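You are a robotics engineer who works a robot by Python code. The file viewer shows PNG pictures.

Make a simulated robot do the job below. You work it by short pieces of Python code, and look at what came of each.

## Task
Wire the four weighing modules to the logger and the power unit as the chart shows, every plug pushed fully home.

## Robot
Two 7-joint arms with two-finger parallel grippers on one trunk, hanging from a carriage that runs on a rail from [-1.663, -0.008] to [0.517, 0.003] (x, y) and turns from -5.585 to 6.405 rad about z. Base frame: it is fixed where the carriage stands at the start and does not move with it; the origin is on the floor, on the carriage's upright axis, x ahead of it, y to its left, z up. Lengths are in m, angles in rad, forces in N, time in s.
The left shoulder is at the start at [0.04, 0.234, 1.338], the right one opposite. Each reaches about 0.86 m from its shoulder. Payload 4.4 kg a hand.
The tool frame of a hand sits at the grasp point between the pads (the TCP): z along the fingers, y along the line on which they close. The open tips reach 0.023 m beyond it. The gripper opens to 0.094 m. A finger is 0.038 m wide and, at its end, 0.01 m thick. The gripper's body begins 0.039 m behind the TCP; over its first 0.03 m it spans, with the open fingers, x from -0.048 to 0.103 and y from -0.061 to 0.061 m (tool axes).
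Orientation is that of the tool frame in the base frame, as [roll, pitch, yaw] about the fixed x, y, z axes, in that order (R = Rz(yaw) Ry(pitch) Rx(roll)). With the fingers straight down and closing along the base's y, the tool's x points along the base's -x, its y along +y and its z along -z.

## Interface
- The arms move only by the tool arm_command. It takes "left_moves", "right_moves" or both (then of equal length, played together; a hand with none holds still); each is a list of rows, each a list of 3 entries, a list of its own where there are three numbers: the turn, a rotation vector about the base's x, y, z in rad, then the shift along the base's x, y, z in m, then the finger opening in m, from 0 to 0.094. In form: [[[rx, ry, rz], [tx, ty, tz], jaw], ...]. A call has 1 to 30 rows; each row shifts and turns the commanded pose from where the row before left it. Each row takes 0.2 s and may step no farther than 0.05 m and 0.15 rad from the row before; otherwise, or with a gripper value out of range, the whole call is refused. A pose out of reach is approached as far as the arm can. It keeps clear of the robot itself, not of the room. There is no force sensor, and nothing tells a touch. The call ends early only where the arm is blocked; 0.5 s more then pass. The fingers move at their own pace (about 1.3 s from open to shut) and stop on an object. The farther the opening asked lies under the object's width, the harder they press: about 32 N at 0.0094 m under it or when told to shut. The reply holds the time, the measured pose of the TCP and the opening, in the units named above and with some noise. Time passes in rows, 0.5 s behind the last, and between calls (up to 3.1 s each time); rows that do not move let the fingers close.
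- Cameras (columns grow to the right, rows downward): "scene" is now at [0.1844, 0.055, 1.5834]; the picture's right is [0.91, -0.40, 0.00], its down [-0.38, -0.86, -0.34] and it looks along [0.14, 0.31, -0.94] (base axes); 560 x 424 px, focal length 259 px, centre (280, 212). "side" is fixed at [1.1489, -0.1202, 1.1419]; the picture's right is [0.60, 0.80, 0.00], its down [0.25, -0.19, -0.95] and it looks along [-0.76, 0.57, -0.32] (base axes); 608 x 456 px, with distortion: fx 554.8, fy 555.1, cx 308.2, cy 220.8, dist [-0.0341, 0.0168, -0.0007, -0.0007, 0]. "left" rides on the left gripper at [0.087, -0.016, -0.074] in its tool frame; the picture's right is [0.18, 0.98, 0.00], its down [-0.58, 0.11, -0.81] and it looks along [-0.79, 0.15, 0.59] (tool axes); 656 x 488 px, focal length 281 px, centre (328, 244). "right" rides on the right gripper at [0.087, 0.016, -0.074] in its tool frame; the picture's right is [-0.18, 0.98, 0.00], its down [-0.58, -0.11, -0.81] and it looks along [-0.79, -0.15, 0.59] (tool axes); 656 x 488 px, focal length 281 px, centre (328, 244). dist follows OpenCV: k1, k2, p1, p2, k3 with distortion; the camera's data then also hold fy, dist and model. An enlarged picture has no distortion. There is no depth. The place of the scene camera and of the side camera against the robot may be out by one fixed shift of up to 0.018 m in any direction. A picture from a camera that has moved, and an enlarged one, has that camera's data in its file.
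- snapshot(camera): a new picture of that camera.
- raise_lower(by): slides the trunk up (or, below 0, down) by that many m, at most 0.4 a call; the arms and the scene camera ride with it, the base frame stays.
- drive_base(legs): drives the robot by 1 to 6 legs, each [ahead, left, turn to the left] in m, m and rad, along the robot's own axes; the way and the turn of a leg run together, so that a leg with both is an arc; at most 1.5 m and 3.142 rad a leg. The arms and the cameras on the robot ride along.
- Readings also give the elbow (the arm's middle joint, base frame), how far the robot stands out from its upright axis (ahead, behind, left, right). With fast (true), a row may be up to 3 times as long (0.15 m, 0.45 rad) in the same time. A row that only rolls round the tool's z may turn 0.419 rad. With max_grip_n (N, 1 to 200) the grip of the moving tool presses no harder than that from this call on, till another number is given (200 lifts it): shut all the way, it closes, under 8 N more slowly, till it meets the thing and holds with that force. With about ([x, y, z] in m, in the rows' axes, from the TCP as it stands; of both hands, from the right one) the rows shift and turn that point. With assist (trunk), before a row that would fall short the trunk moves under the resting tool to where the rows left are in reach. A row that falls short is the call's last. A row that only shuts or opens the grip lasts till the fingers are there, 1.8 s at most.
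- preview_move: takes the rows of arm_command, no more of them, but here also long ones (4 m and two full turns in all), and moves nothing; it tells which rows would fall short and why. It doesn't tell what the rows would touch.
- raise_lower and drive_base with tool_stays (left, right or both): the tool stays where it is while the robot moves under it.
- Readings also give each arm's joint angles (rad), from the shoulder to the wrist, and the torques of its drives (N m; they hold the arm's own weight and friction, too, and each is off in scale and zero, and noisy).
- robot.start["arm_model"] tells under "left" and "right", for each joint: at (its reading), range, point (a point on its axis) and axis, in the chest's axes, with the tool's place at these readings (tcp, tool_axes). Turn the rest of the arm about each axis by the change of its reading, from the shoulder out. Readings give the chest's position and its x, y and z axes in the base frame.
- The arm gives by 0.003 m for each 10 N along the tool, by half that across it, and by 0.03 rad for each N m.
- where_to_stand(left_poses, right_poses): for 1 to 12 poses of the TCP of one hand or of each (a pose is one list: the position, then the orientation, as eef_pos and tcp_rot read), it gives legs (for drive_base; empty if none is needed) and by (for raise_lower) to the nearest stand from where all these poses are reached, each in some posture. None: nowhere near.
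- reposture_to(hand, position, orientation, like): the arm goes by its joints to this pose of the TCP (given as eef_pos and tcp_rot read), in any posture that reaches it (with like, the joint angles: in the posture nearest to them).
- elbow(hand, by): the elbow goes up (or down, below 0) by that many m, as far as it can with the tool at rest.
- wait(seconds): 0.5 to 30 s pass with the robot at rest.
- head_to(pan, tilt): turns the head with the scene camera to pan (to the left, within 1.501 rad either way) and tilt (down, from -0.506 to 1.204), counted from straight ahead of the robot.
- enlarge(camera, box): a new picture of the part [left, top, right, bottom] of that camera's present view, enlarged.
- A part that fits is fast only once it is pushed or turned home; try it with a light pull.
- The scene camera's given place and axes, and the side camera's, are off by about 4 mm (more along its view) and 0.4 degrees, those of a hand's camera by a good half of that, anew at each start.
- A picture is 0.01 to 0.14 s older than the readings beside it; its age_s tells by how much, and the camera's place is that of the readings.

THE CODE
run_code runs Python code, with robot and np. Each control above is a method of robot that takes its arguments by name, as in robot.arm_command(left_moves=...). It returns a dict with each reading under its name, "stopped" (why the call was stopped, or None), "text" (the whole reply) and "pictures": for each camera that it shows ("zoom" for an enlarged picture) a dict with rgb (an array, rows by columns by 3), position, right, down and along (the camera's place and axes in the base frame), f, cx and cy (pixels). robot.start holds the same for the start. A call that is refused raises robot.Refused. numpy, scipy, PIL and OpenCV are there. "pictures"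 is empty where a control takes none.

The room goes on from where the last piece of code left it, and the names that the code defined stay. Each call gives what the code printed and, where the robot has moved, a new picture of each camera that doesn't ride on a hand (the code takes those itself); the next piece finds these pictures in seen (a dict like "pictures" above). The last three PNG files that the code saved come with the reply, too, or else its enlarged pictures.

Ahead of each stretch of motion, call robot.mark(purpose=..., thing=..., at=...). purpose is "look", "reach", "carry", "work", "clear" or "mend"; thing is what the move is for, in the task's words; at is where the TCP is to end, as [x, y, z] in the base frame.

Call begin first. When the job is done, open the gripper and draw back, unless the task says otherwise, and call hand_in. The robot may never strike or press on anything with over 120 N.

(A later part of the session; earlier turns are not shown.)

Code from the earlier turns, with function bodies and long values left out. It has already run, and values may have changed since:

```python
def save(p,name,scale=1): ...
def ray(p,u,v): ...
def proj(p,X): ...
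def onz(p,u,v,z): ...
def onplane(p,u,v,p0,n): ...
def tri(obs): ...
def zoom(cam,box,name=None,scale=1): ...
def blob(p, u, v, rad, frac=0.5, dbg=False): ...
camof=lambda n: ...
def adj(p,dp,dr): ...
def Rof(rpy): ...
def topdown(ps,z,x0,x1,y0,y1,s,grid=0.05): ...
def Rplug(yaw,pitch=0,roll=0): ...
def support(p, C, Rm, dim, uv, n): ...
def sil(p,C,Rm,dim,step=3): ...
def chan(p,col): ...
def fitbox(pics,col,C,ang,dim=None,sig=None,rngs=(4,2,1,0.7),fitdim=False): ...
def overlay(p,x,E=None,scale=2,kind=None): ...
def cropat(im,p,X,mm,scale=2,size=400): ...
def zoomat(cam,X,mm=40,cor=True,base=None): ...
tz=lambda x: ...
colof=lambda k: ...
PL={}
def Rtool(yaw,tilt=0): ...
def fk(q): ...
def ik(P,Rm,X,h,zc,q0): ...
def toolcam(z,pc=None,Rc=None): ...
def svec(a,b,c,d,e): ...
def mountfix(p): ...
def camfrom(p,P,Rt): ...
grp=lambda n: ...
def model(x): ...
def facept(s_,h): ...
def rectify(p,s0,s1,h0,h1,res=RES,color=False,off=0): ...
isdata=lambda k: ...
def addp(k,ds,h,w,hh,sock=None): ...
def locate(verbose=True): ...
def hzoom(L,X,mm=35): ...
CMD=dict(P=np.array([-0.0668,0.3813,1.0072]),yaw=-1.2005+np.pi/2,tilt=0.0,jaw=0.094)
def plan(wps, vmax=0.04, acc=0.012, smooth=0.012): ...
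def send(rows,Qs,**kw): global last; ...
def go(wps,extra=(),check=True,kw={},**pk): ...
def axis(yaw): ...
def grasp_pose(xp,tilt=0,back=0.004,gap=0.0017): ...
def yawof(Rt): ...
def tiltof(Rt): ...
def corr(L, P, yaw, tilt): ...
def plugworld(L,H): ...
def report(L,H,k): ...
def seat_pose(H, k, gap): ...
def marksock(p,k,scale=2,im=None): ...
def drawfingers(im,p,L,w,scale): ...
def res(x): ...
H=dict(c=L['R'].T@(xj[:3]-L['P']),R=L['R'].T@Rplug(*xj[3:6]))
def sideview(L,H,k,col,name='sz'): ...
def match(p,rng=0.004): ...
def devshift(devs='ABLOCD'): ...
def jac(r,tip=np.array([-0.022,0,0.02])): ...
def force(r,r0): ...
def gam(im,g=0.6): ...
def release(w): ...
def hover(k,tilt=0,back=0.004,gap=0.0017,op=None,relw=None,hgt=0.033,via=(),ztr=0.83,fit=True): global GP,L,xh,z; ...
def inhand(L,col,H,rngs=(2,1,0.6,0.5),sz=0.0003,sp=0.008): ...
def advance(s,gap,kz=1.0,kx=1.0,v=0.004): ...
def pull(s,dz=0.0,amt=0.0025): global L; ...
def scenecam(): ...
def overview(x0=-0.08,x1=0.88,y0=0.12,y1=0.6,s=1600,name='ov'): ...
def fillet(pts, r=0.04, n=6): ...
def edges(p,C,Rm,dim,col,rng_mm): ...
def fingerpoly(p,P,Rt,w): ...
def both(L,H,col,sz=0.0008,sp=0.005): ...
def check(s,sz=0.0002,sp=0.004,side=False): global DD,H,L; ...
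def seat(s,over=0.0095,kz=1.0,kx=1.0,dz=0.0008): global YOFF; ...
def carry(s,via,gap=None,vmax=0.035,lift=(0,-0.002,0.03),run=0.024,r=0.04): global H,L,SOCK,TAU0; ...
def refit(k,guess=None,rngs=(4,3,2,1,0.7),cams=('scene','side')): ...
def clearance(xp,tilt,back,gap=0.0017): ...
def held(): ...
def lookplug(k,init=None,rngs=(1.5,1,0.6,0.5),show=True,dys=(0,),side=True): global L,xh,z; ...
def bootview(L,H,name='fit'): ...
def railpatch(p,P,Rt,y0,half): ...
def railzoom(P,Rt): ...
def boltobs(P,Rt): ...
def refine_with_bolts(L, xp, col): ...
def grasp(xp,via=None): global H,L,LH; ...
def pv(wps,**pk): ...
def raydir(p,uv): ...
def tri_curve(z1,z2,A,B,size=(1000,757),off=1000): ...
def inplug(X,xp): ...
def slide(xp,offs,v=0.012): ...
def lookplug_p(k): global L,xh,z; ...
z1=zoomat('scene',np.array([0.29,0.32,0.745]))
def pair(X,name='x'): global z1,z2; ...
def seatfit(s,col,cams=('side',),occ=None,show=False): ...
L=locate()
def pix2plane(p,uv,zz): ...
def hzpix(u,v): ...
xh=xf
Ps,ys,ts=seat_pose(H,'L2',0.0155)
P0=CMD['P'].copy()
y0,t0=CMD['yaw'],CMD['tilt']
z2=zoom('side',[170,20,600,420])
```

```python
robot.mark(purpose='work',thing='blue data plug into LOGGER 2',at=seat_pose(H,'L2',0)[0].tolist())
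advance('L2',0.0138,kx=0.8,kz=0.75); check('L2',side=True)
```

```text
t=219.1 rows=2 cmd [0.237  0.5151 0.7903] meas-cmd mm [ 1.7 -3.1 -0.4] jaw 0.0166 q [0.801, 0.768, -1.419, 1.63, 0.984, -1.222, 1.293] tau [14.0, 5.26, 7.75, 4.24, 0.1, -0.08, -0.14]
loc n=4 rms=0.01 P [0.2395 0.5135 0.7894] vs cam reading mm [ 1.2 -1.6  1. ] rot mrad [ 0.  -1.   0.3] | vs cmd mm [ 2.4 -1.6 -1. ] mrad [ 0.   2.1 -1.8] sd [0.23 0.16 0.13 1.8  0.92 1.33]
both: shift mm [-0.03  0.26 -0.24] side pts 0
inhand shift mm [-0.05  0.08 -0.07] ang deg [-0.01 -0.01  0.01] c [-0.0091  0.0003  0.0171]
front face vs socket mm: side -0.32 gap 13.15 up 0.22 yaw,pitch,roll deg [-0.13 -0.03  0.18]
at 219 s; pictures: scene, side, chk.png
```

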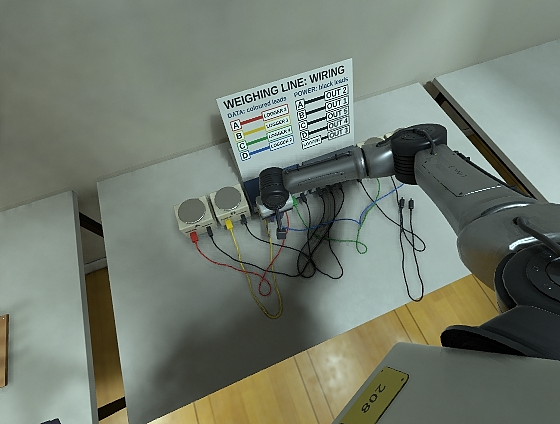

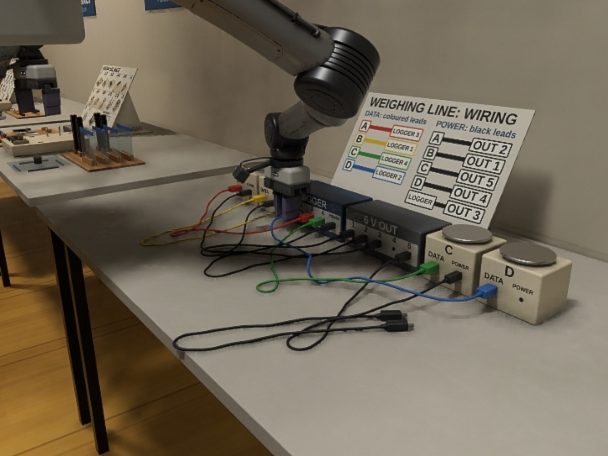

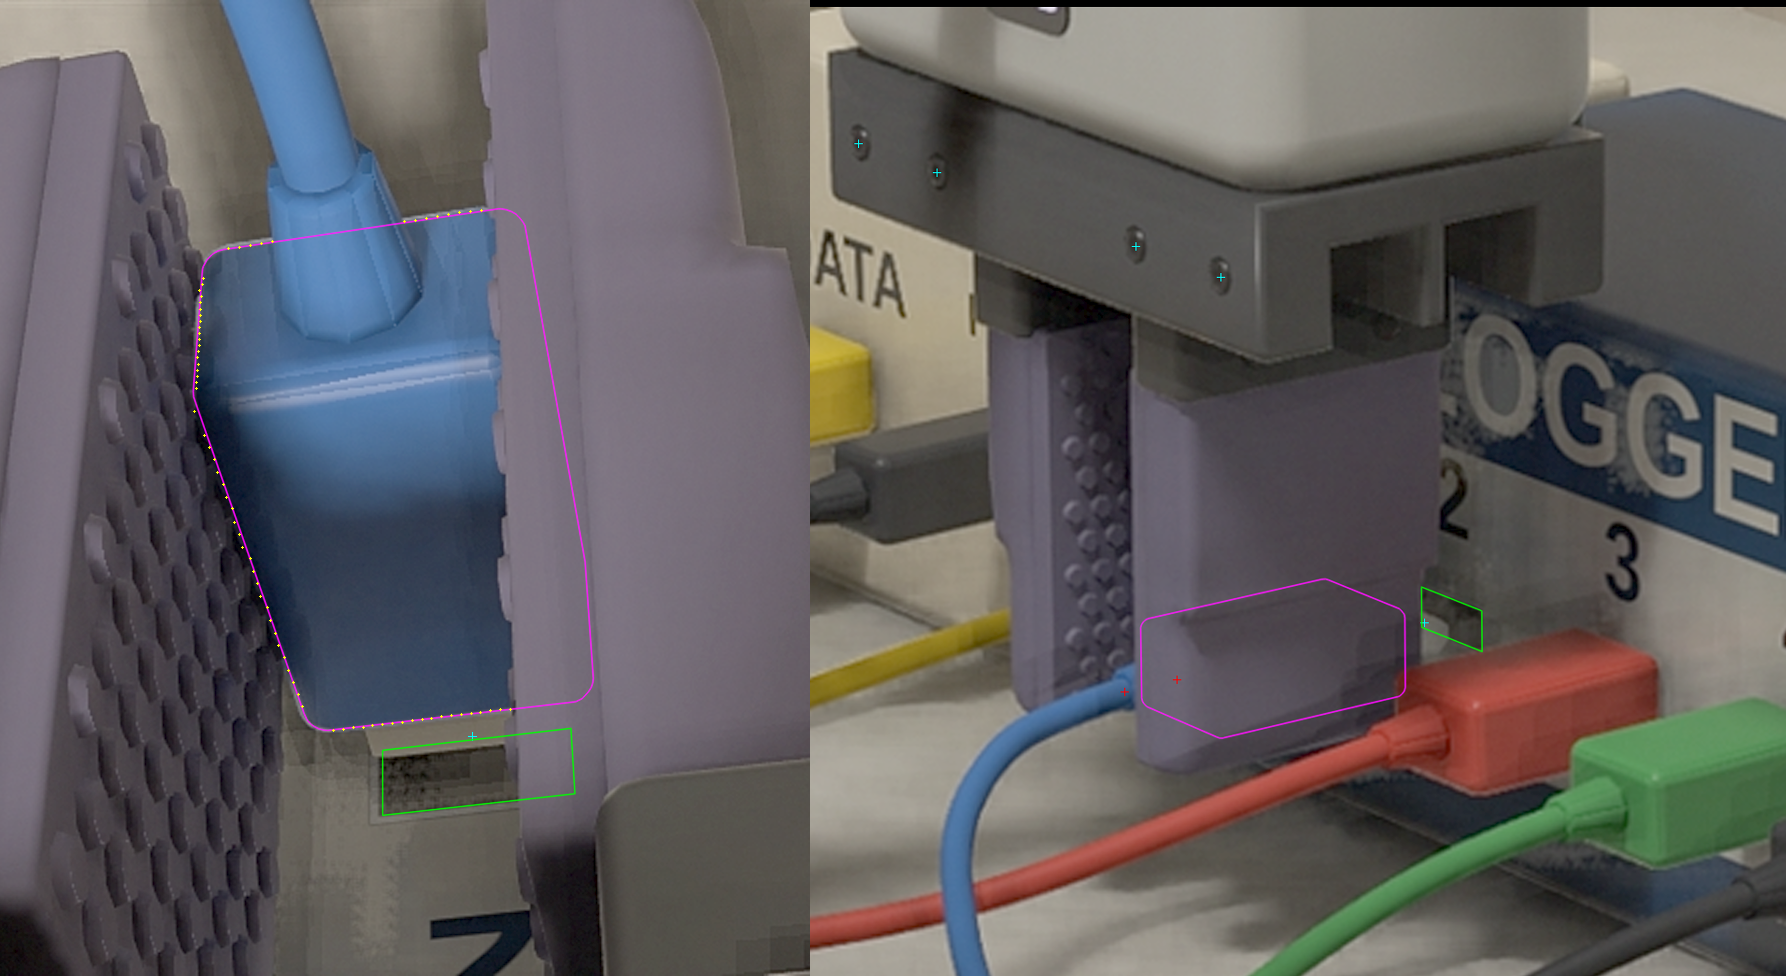

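```python
ok=seat('L2',kz=0.2,kx=0.3)
print(ok)
a=refit('K5a',guess=(0.649,0.4075,-36)); b=refit('K5b',guess=(0.676,0.393,-34)); save(np.vstack([a,b]),'fit')
pair([0.65,0.425,0.75],'x')
```

```text
t=220.6 rows=6 cmd [0.237  0.5378 0.7911] meas-cmd mm [  2.7 -10.8  -1.3] jaw 0.0166 q [0.817, 0.754, -1.407, 1.571, 1.019, -1.222, 1.237] tau [19.51, 8.3, 11.19, -0.26, -2.3, 0.81, -0.04]
force N [ 0.1 15.1 -3.8] resid [-0.09 -0.52  0.22 -0.23  0.   -0.06  0.02]
loc n=8 rms=0.03 P [0.2398 0.5275 0.7892] vs cam reading mm [ 1.5 -1.5  0.8] rot mrad [-0.   0.5 -0.5] | vs cmd mm [  2.8 -10.3  -1.9] mrad [-9.2  0.6 -0. ] sd [0.1  0.09 0.08 1.8  0.73 0.89]
inhand shift mm [-0.05  0.   -0.02] ang deg [-0.01 -0.01  0.01] c [-0.0091  0.0003  0.0172]
front face vs socket mm: side 0.03 gap -0.66 up -0.25 yaw,pitch,roll deg [-0.03 -0.57  0.1 ]
t=221.5 rows=3 cmd [0.2371 0.5251 0.7903] meas-cmd mm [ 2.6  1.6 -0.8] jaw 0.0166 q [0.806, 0.757, -1.407, 1.59, 0.997, -1.218, 1.258] tau [13.57, 4.72, 7.07, 5.99, 0.81, -0.31, -0.02]
force N [ 0.6 -5.   3.7] resid [ 0.18  0.01 -0.1  -0.05  0.02  0.01  0.03]
loc n=8 rms=0.03 P [0.2397 0.5273 0.7889] vs cam reading mm [ 0.7 -2.1  1.4] rot mrad [ 0.   0.2 -0.4] | vs cmd mm [ 2.7  2.2 -1.4] mrad [ 3.8  1.7 -2.1] sd [0.1  0.09 0.08 1.8  0.73 0.9 ]
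inhand shift mm [-0.06  0.02 -0.02] ang deg [-0.01 -0.    0.01] c [-0.0092  0.0003  0.0172]
front face vs socket mm: side 0.03 gap -0.66 up -0.25 yaw,pitch,roll deg [-0.16  0.17  0.18]
moved under pull mm 0.00
True
K5a [0.6489 0.4073 0.7456] [-37.5   0.2   0. ] 60
K5b [0.6754 0.3926 0.7459] [-35.1   0.    0. ] 37
at 221 s; pictures: scene, side, chk.png, fit.png, x.png
```

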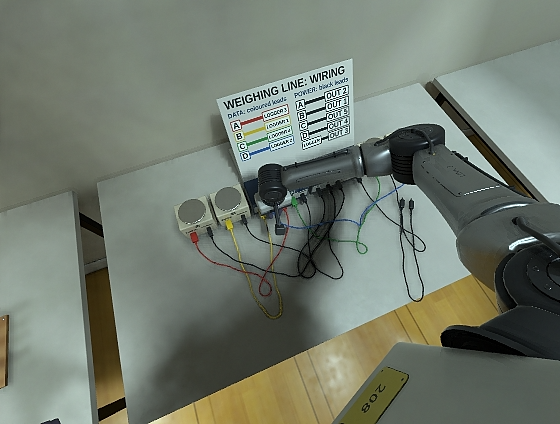

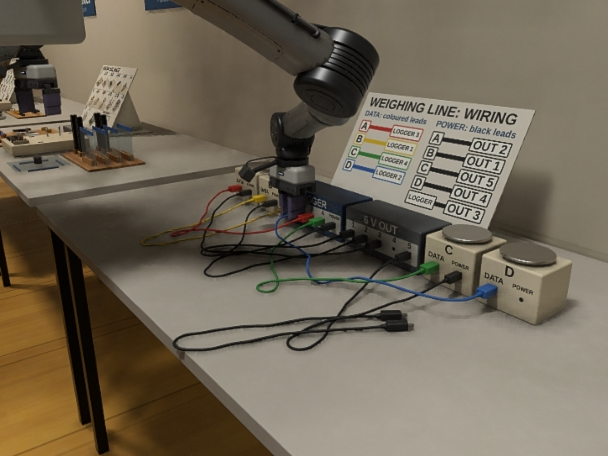

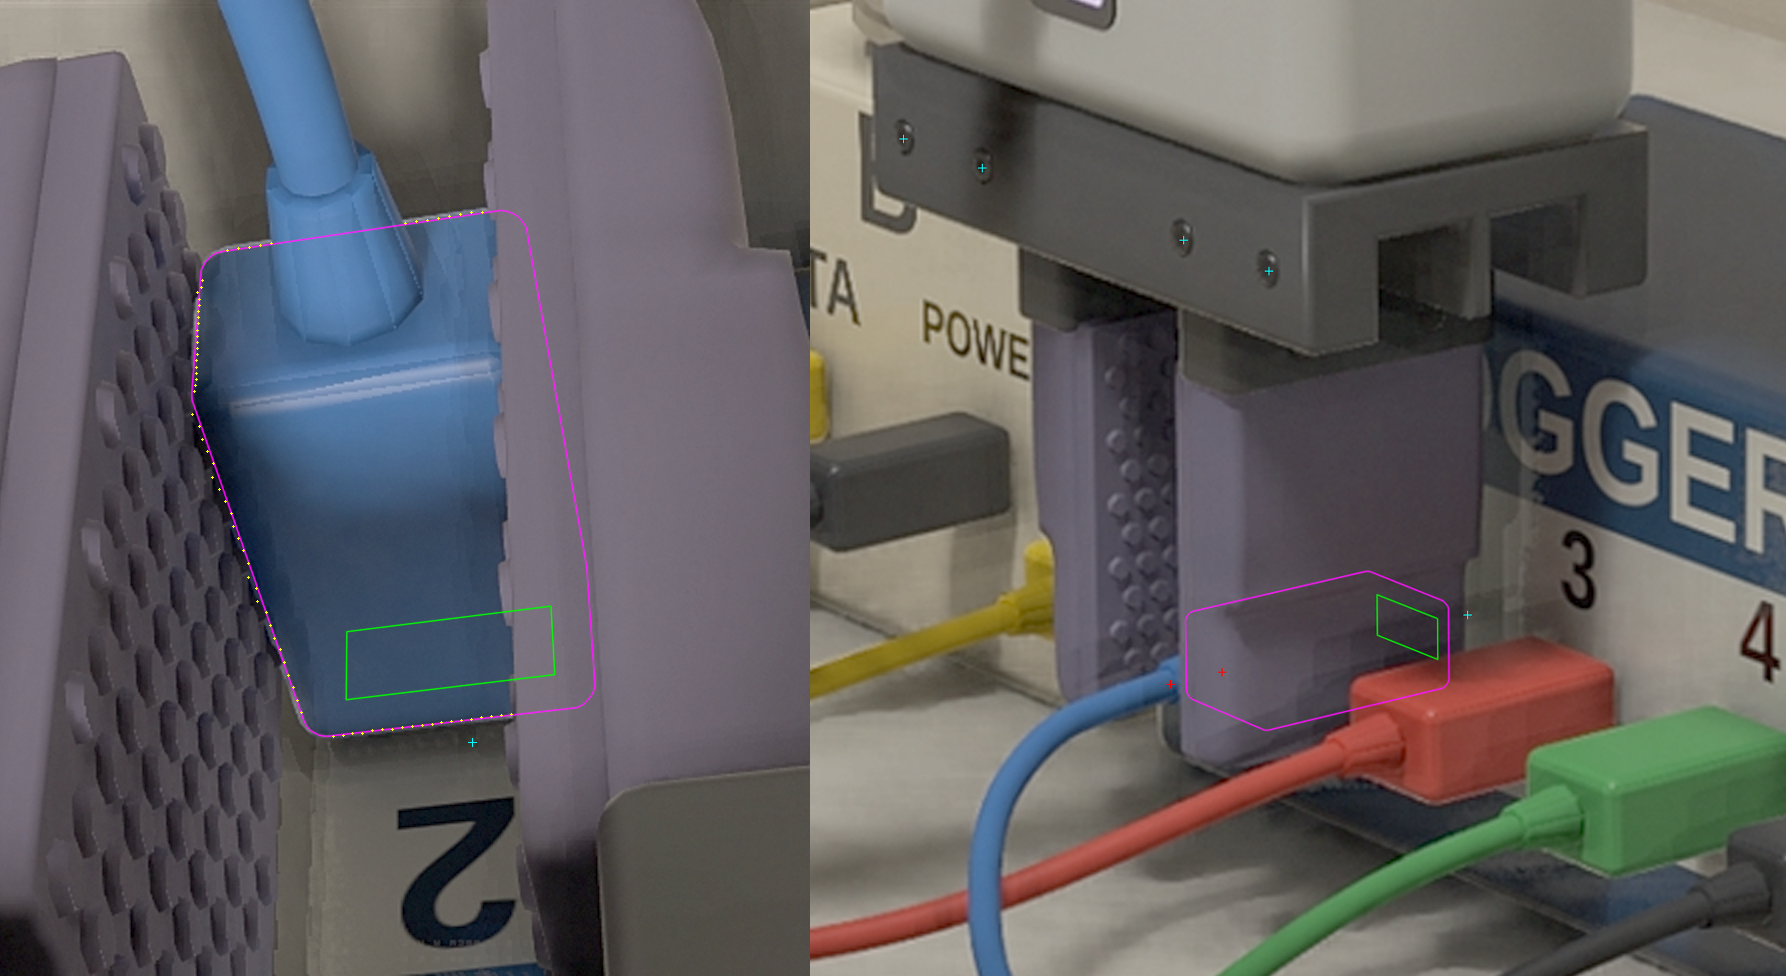

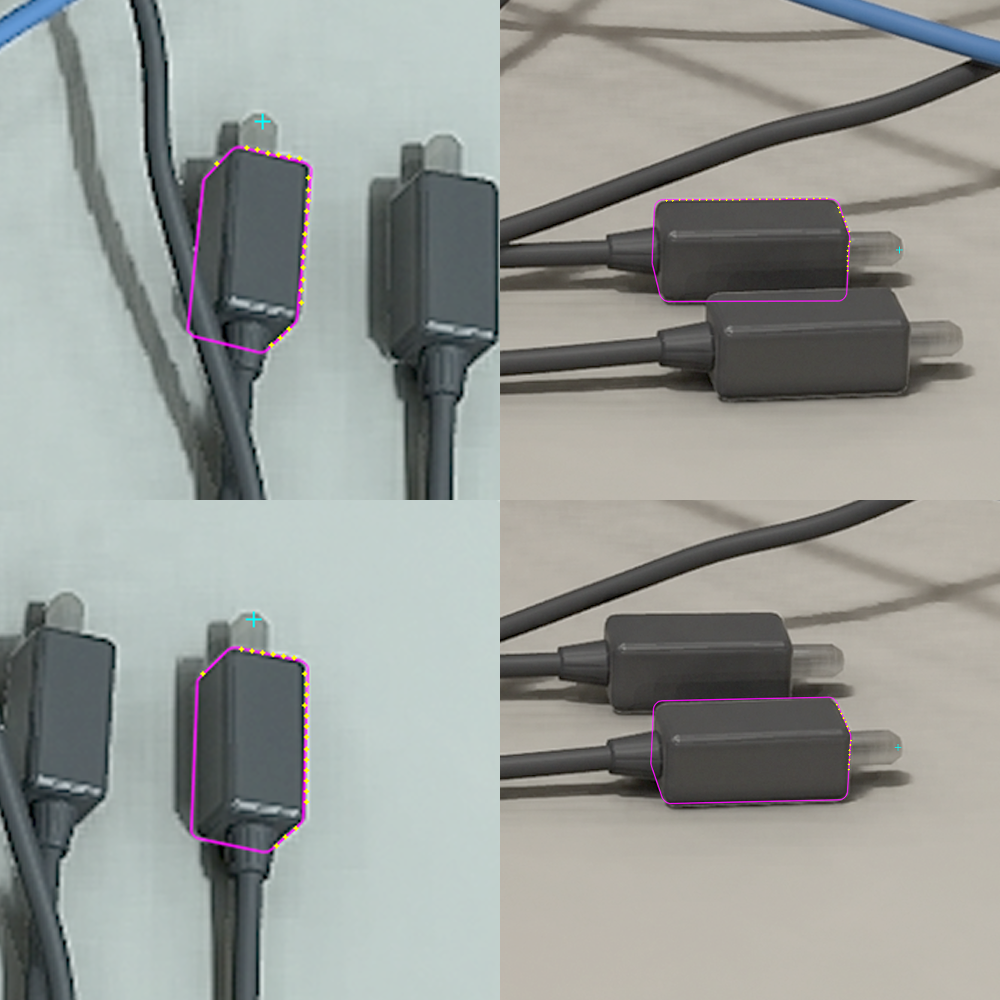

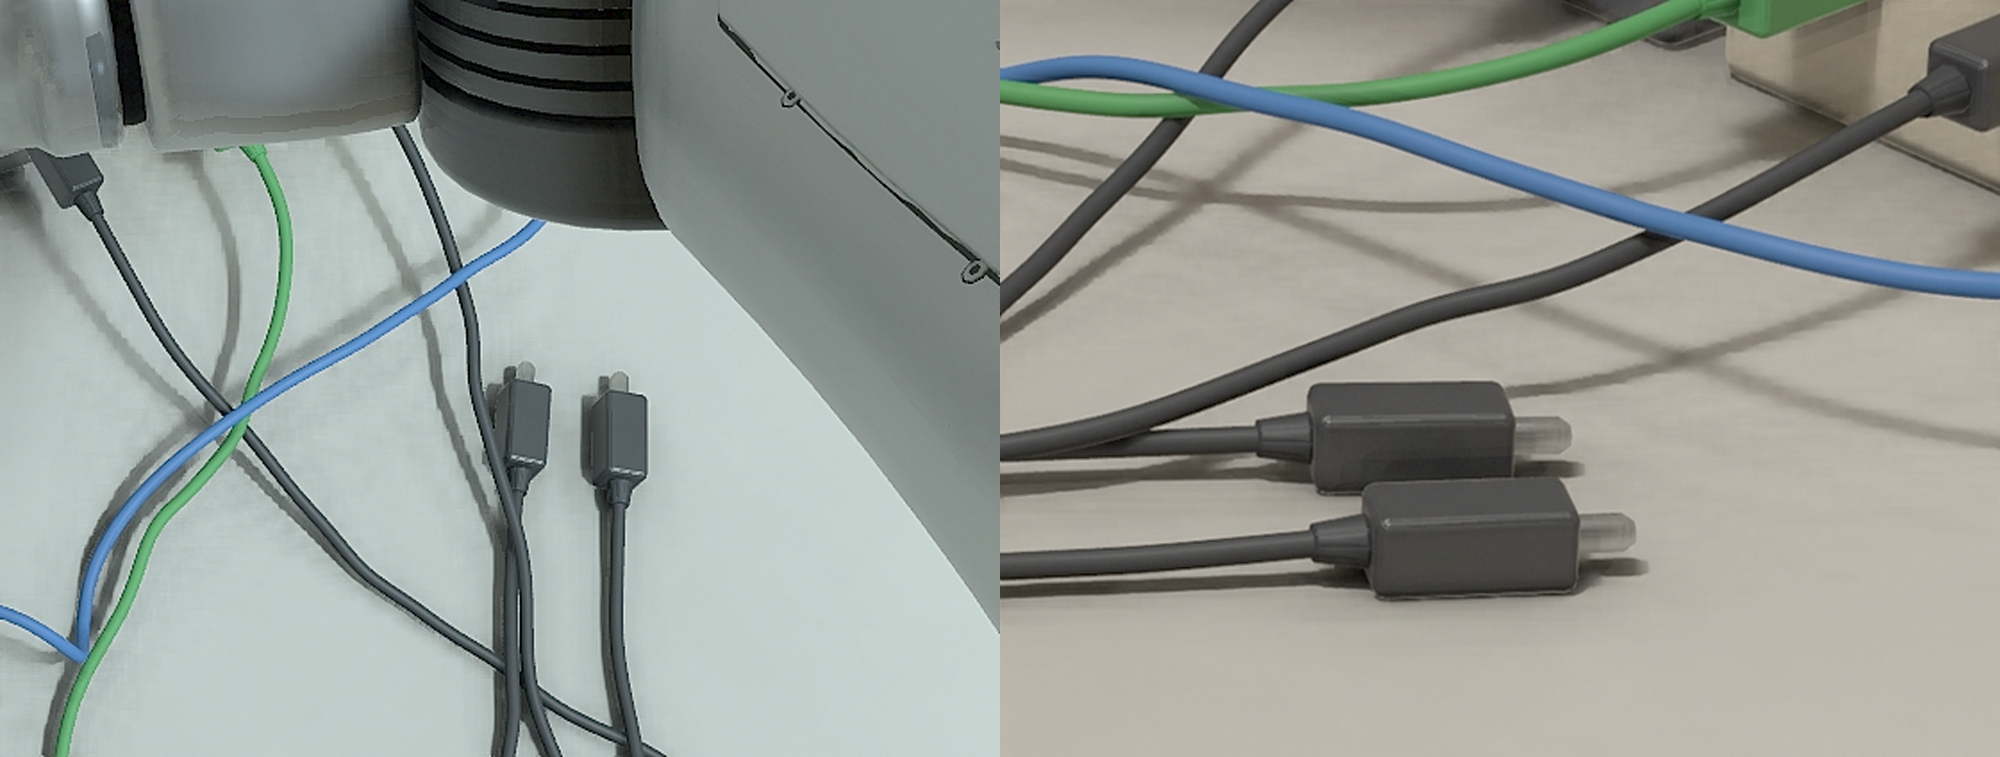

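```python
c4=tri_curve(z1,z2,[(450,240),(463,285),(472,330),(476,385),(483,420),(492,455),(503,490),(514,525),(523,565)],[(1910,105),(1780,172),(1660,233),(1550,282),(1440,310),(1350,348),(1250,385),(1150,420),(1070,438),(1000,447)])
cB=tri_curve(z1,z2,[(530,233),(497,258),(460,280),(415,311),(350,347),(290,382)],[(2000,285),(1900,275),(1780,250),(1660,217),(1500,170),(1350,120),(1230,90),(1120,67)])
print(inplug(c4,PL['K5a']).round(1)); print(inplug(cB,PL['K5a']).round(1)); print(cB.round(3))
print(inplug(np.array([np.r_[PL['K5b'][:3],0]]),PL['K5a']).round(1))
```

```text
[[-35.1  49.8  26.    0.4]
 [-28.5  36.7  22.7   0.9]
 [-23.1  23.1  19.7   0.7]
 [-19.    5.7  16.7   0.4]
 [-14.9  -4.5  14.2   0.1]
 [-10.4 -15.   12.5   0.5]
 [ -5.5 -25.3  11.    0.4]
 [ -0.7 -35.7   9.7   0.2]
 [  3.5 -48.    8.7   0.6]]
[[-12.6  56.2  30.5   0.5]
 [-21.7  44.3  30.2   0.4]
 [-31.8  33.8  29.2   0.5]
 [-44.   19.3  28.5   0.2]
 [-61.8   1.6  27.5   0.3]
 [-77.7 -14.4  25.2   0.3]]
[[0.673 0.46  0.77  0.498]
 [0.659 0.456 0.77  0.358]
 [0.644 0.453 0.769 0.484]
 [0.626 0.449 0.768 0.218]
 [0.601 0.446 0.767 0.251]
 [0.579 0.443 0.765 0.342]]
[[30.   4.4  6.4  0. ]]
at 221 s; pictures: none, as the robot has not moved
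```

```python
hover('K5a',back=0.004,relw=0.024,op=0.019,fwd=0.032,hgt=0.036)
```

```text
t=222.5 rows=1 cmd [0.2371 0.5251 0.7903] meas-cmd mm [ 1.  -1.5 -0.7] jaw 0.0239 q [0.805, 0.759, -1.408, 1.599, 0.991, -1.22, 1.267] tau [14.31, 5.1, 7.95, 4.28, 0.07, -0.11, -0.09]
t=226.1 rows=16 cmd [0.6623 0.4267 0.7999] meas-cmd mm [ 2.1 -0.4 -1.1] jaw 0.0186 q [0.387, 1.553, -1.449, 1.628, 1.438, -0.515, 1.171] tau [3.57, 18.87, 4.77, -0.04, 0.14, -0.1, -0.15]
loc n=2 rms=0.03 P [0.6658 0.4263 0.7971] vs cam reading mm [ 0.8 -1.8 -1.1] rot mrad [-0.5 -0.1  0.3] | vs cmd mm [ 3.6 -0.4 -2.8] mrad [-1.2  3.8  3. ] sd [0.24 0.99 0.51 1.78 1.77 1.77]
K5a fit [0.6488 0.4083 0.7453] yaw -37.4 inl 110 moved mm [-0.1  1.  -0.2]
at 226 s; pictures: scene, side, hz.png
```

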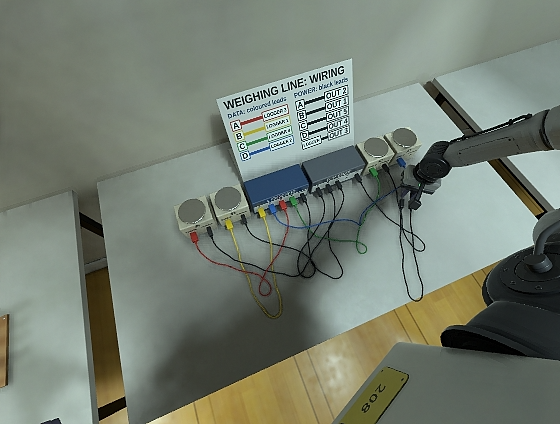

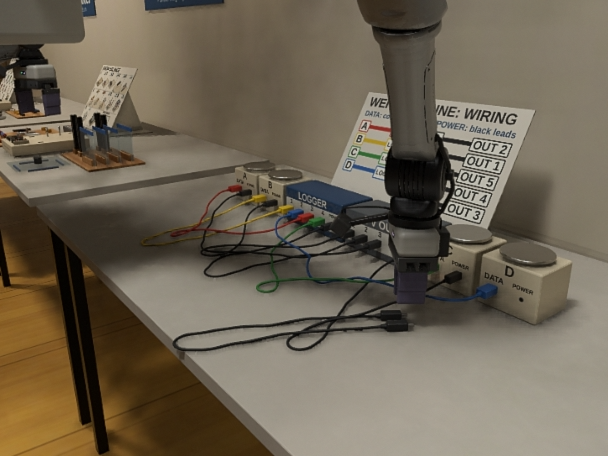

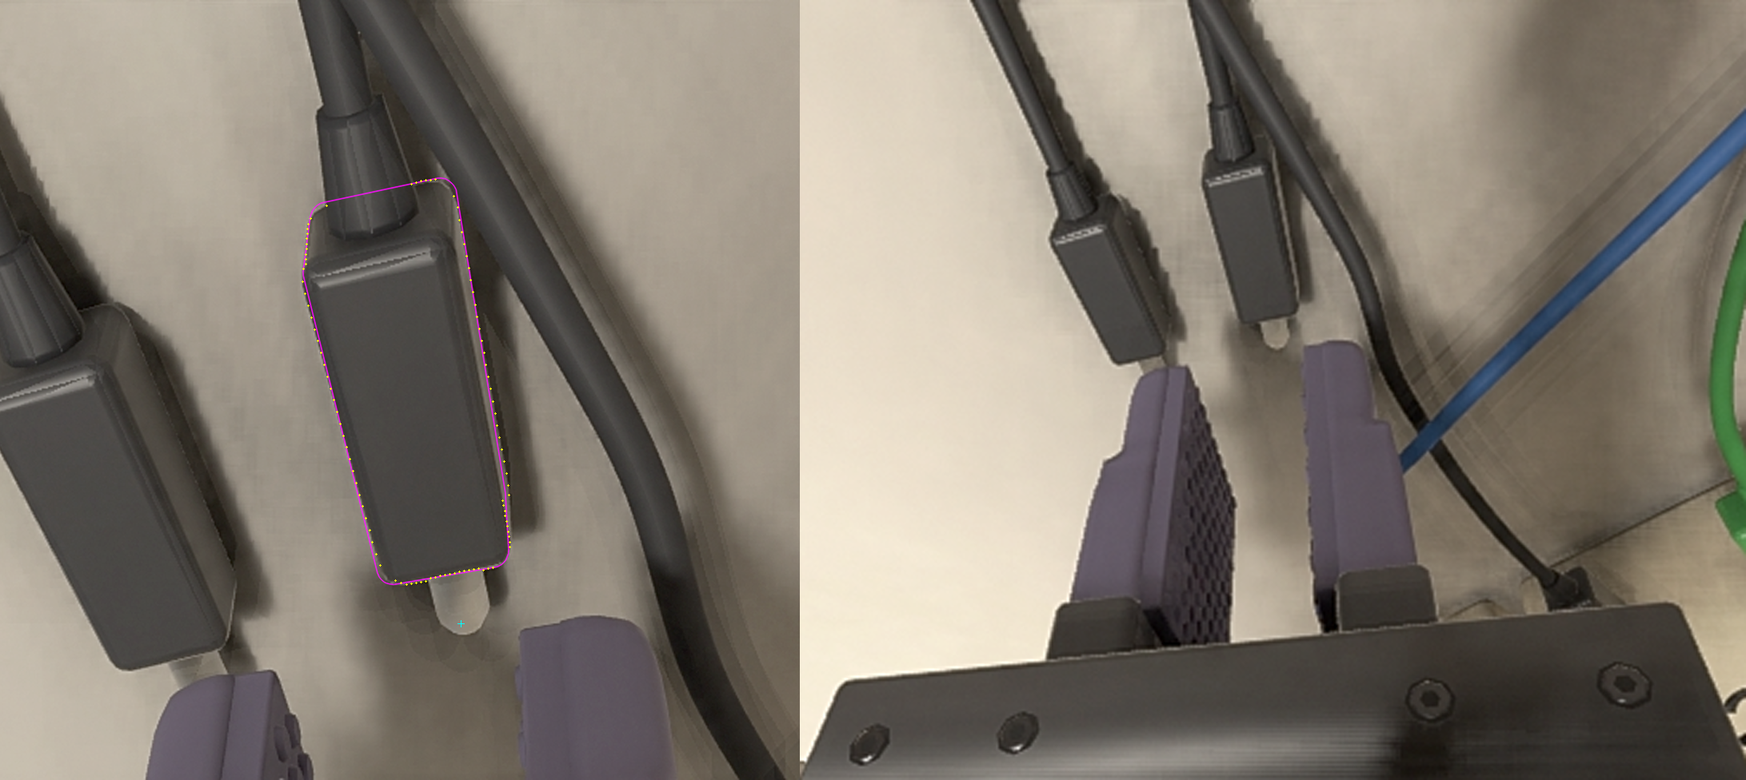

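```python
GP['gap']=0.0025
PL['K5a'][:6]=xh[:6]
slide(xh,[(0.003,0.032,0.022),(0.0003,0.032,0.012),(0,0.029,0.004),(0,0.020,0.0015),(0,0.004,0.001)],v=0.009)
lookplug('K5a',side=False)
```

```text
t=227.8 rows=7 cmd [0.6428 0.4055 0.7675] meas-cmd mm [ 1.9 -2.3 -0.1] jaw 0.0186 q [0.342, 1.496, -1.47, 1.648, 1.243, -0.463, 1.384] tau [3.25, 18.73, 4.53, 1.06, 0.05, -0.05, -0.1]
loc n=0 rms=0.00 P [0.6471 0.4054 0.7669] vs cam reading mm [ 1.5 -0.5  1. ] rot mrad [0. 0. 0.] | vs cmd mm [ 4.3 -0.1 -0.6] mrad [ 5.   0.8 -3.5] sd [0. 0. 0. 0. 0. 0.]
K5a fit [0.6499 0.4091 0.7454] yaw -37.0 inl 60 moved mm [1.1 0.8 0.1]
at 228 s; pictures: scene, side, hz.png
```

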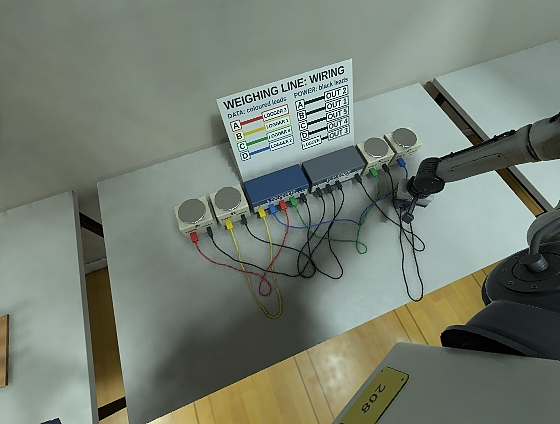

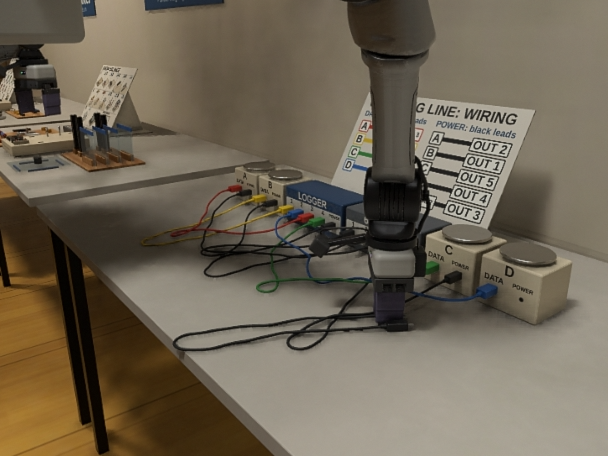

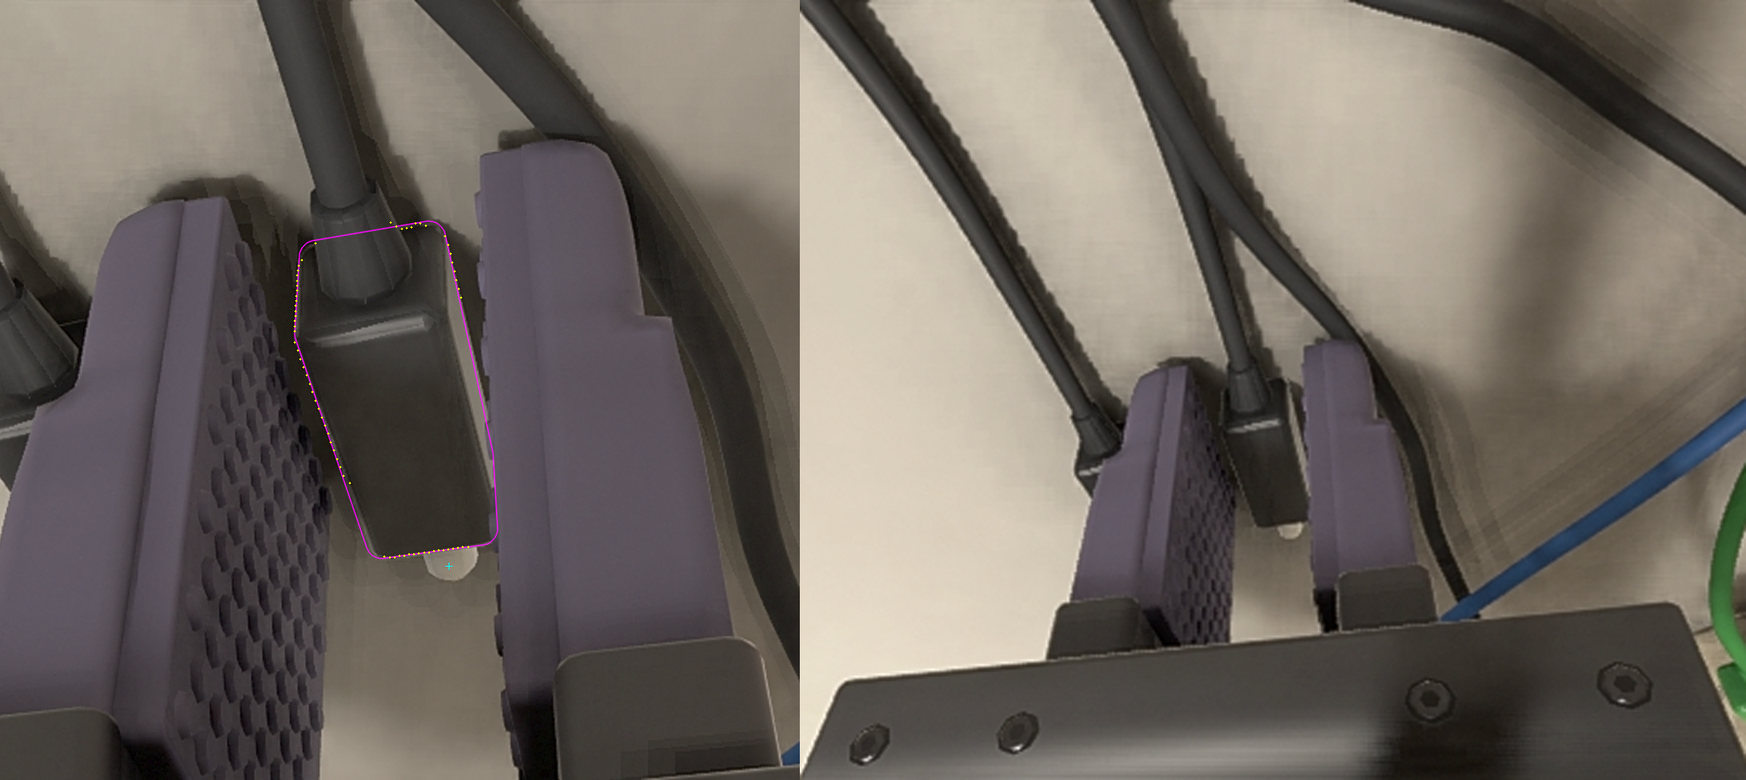

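```python
GP['back']=0.005
grasp(xh,via=[]); print(held())
```

```text
t=228.6 rows=2 cmd [0.6402 0.402  0.7654] meas-cmd mm [2.7 0.9 1. ] jaw 0.0121 q [0.34, 1.492, -1.47, 1.651, 1.243, -0.461, 1.372] tau [1.31, 15.98, 1.99, 1.79, 0.27, -0.64, -0.23]
loc n=0 rms=0.00 P [0.6438 0.4053 0.766 ] vs cam reading mm [ 1.5 -0.5  1. ] rot mrad [0. 0. 0.] | vs cmd mm [3.5 3.3 0.6] mrad [ 6.1  1.5 -4.1] sd [0. 0. 0. 0. 0. 0.]
bolts []
TCP z 0.766 with bolts 0.7655 planned 0.765
inhand shift mm [ 0.03 -1.81 -0.03] ang deg [ 0.01 -0.09  0.  ] c [-0.0061  0.0003  0.0201]
True
at 229 s; pictures: scene, side, hz.png
```

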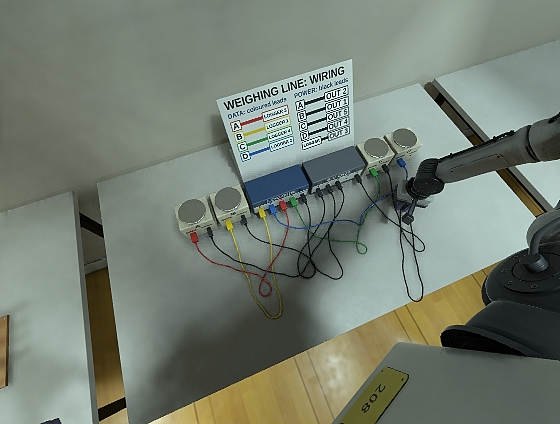

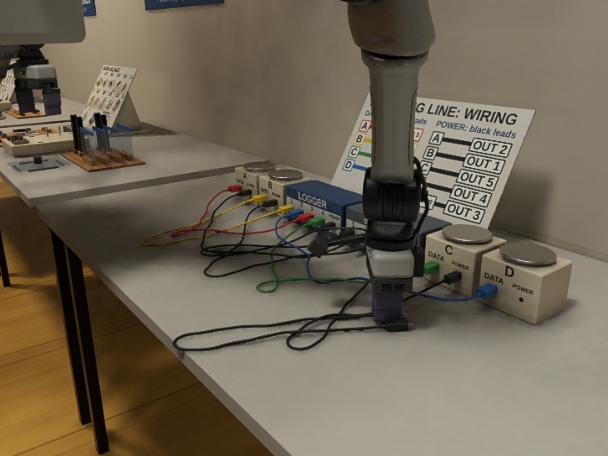

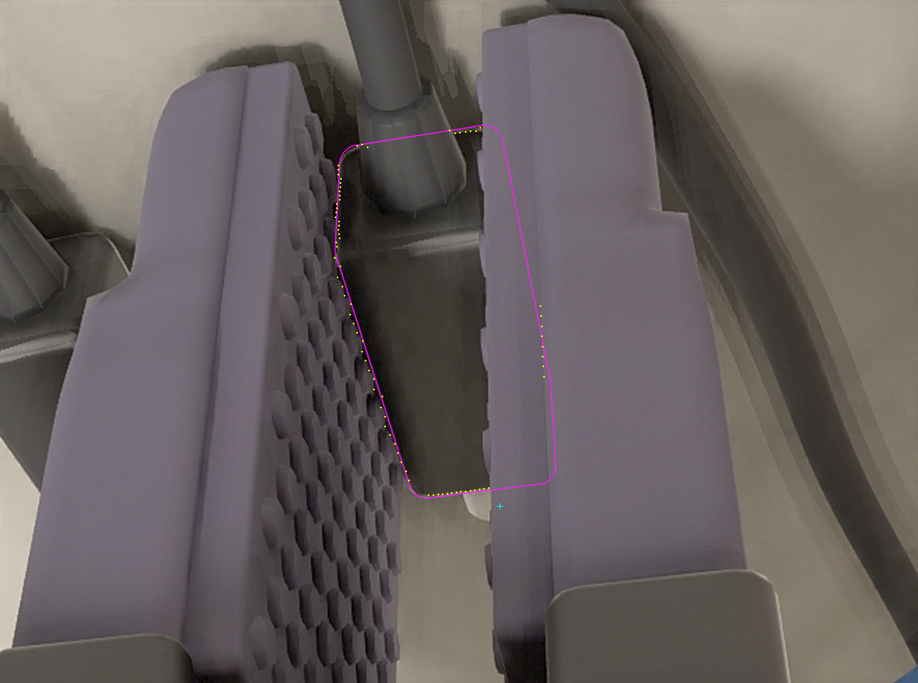

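```python
carry('O4',[(0.56,0.445,0.835),(0.511,0.472,0.815)],lift=(0,0.002,0.055),r=0.035,run=0.018)
bootview(L,H)
overview()
```

```text
t=231.6 rows=12 cmd [0.5105 0.5177 0.7918] meas-cmd mm [ 0.2 -1.3  0.1] jaw 0.0121 q [0.628, 1.281, -1.384, 1.632, 1.208, -0.88, 0.826] tau [8.37, 13.11, 7.13, 1.49, 0.0, -0.08, -0.09]
loc n=5 rms=0.04 P [0.5132 0.516  0.7911] vs cam reading mm [ 0.4 -1.7  0.8] rot mrad [-0. -0.  0.] | vs cmd mm [ 2.7 -1.7 -0.7] mrad [-1.4 -2.6  0. ] sd [0.16 0.11 0.12 1.8  0.76 0.98]
both: shift mm [ 0.03  0.21 -0.3 ] side pts 0
inhand shift mm [ 0.03  0.03 -0.08] ang deg [ 0.01 -0.1  -0.  ] c [-0.0061  0.0002  0.0202]
front face vs socket mm: side 1.58 gap 14.83 up -1.10 yaw,pitch,roll deg [ 0.02 -0.17 -0.43]
at 232 s; pictures: scene, side, chk.png, fit.png, ov.png
```

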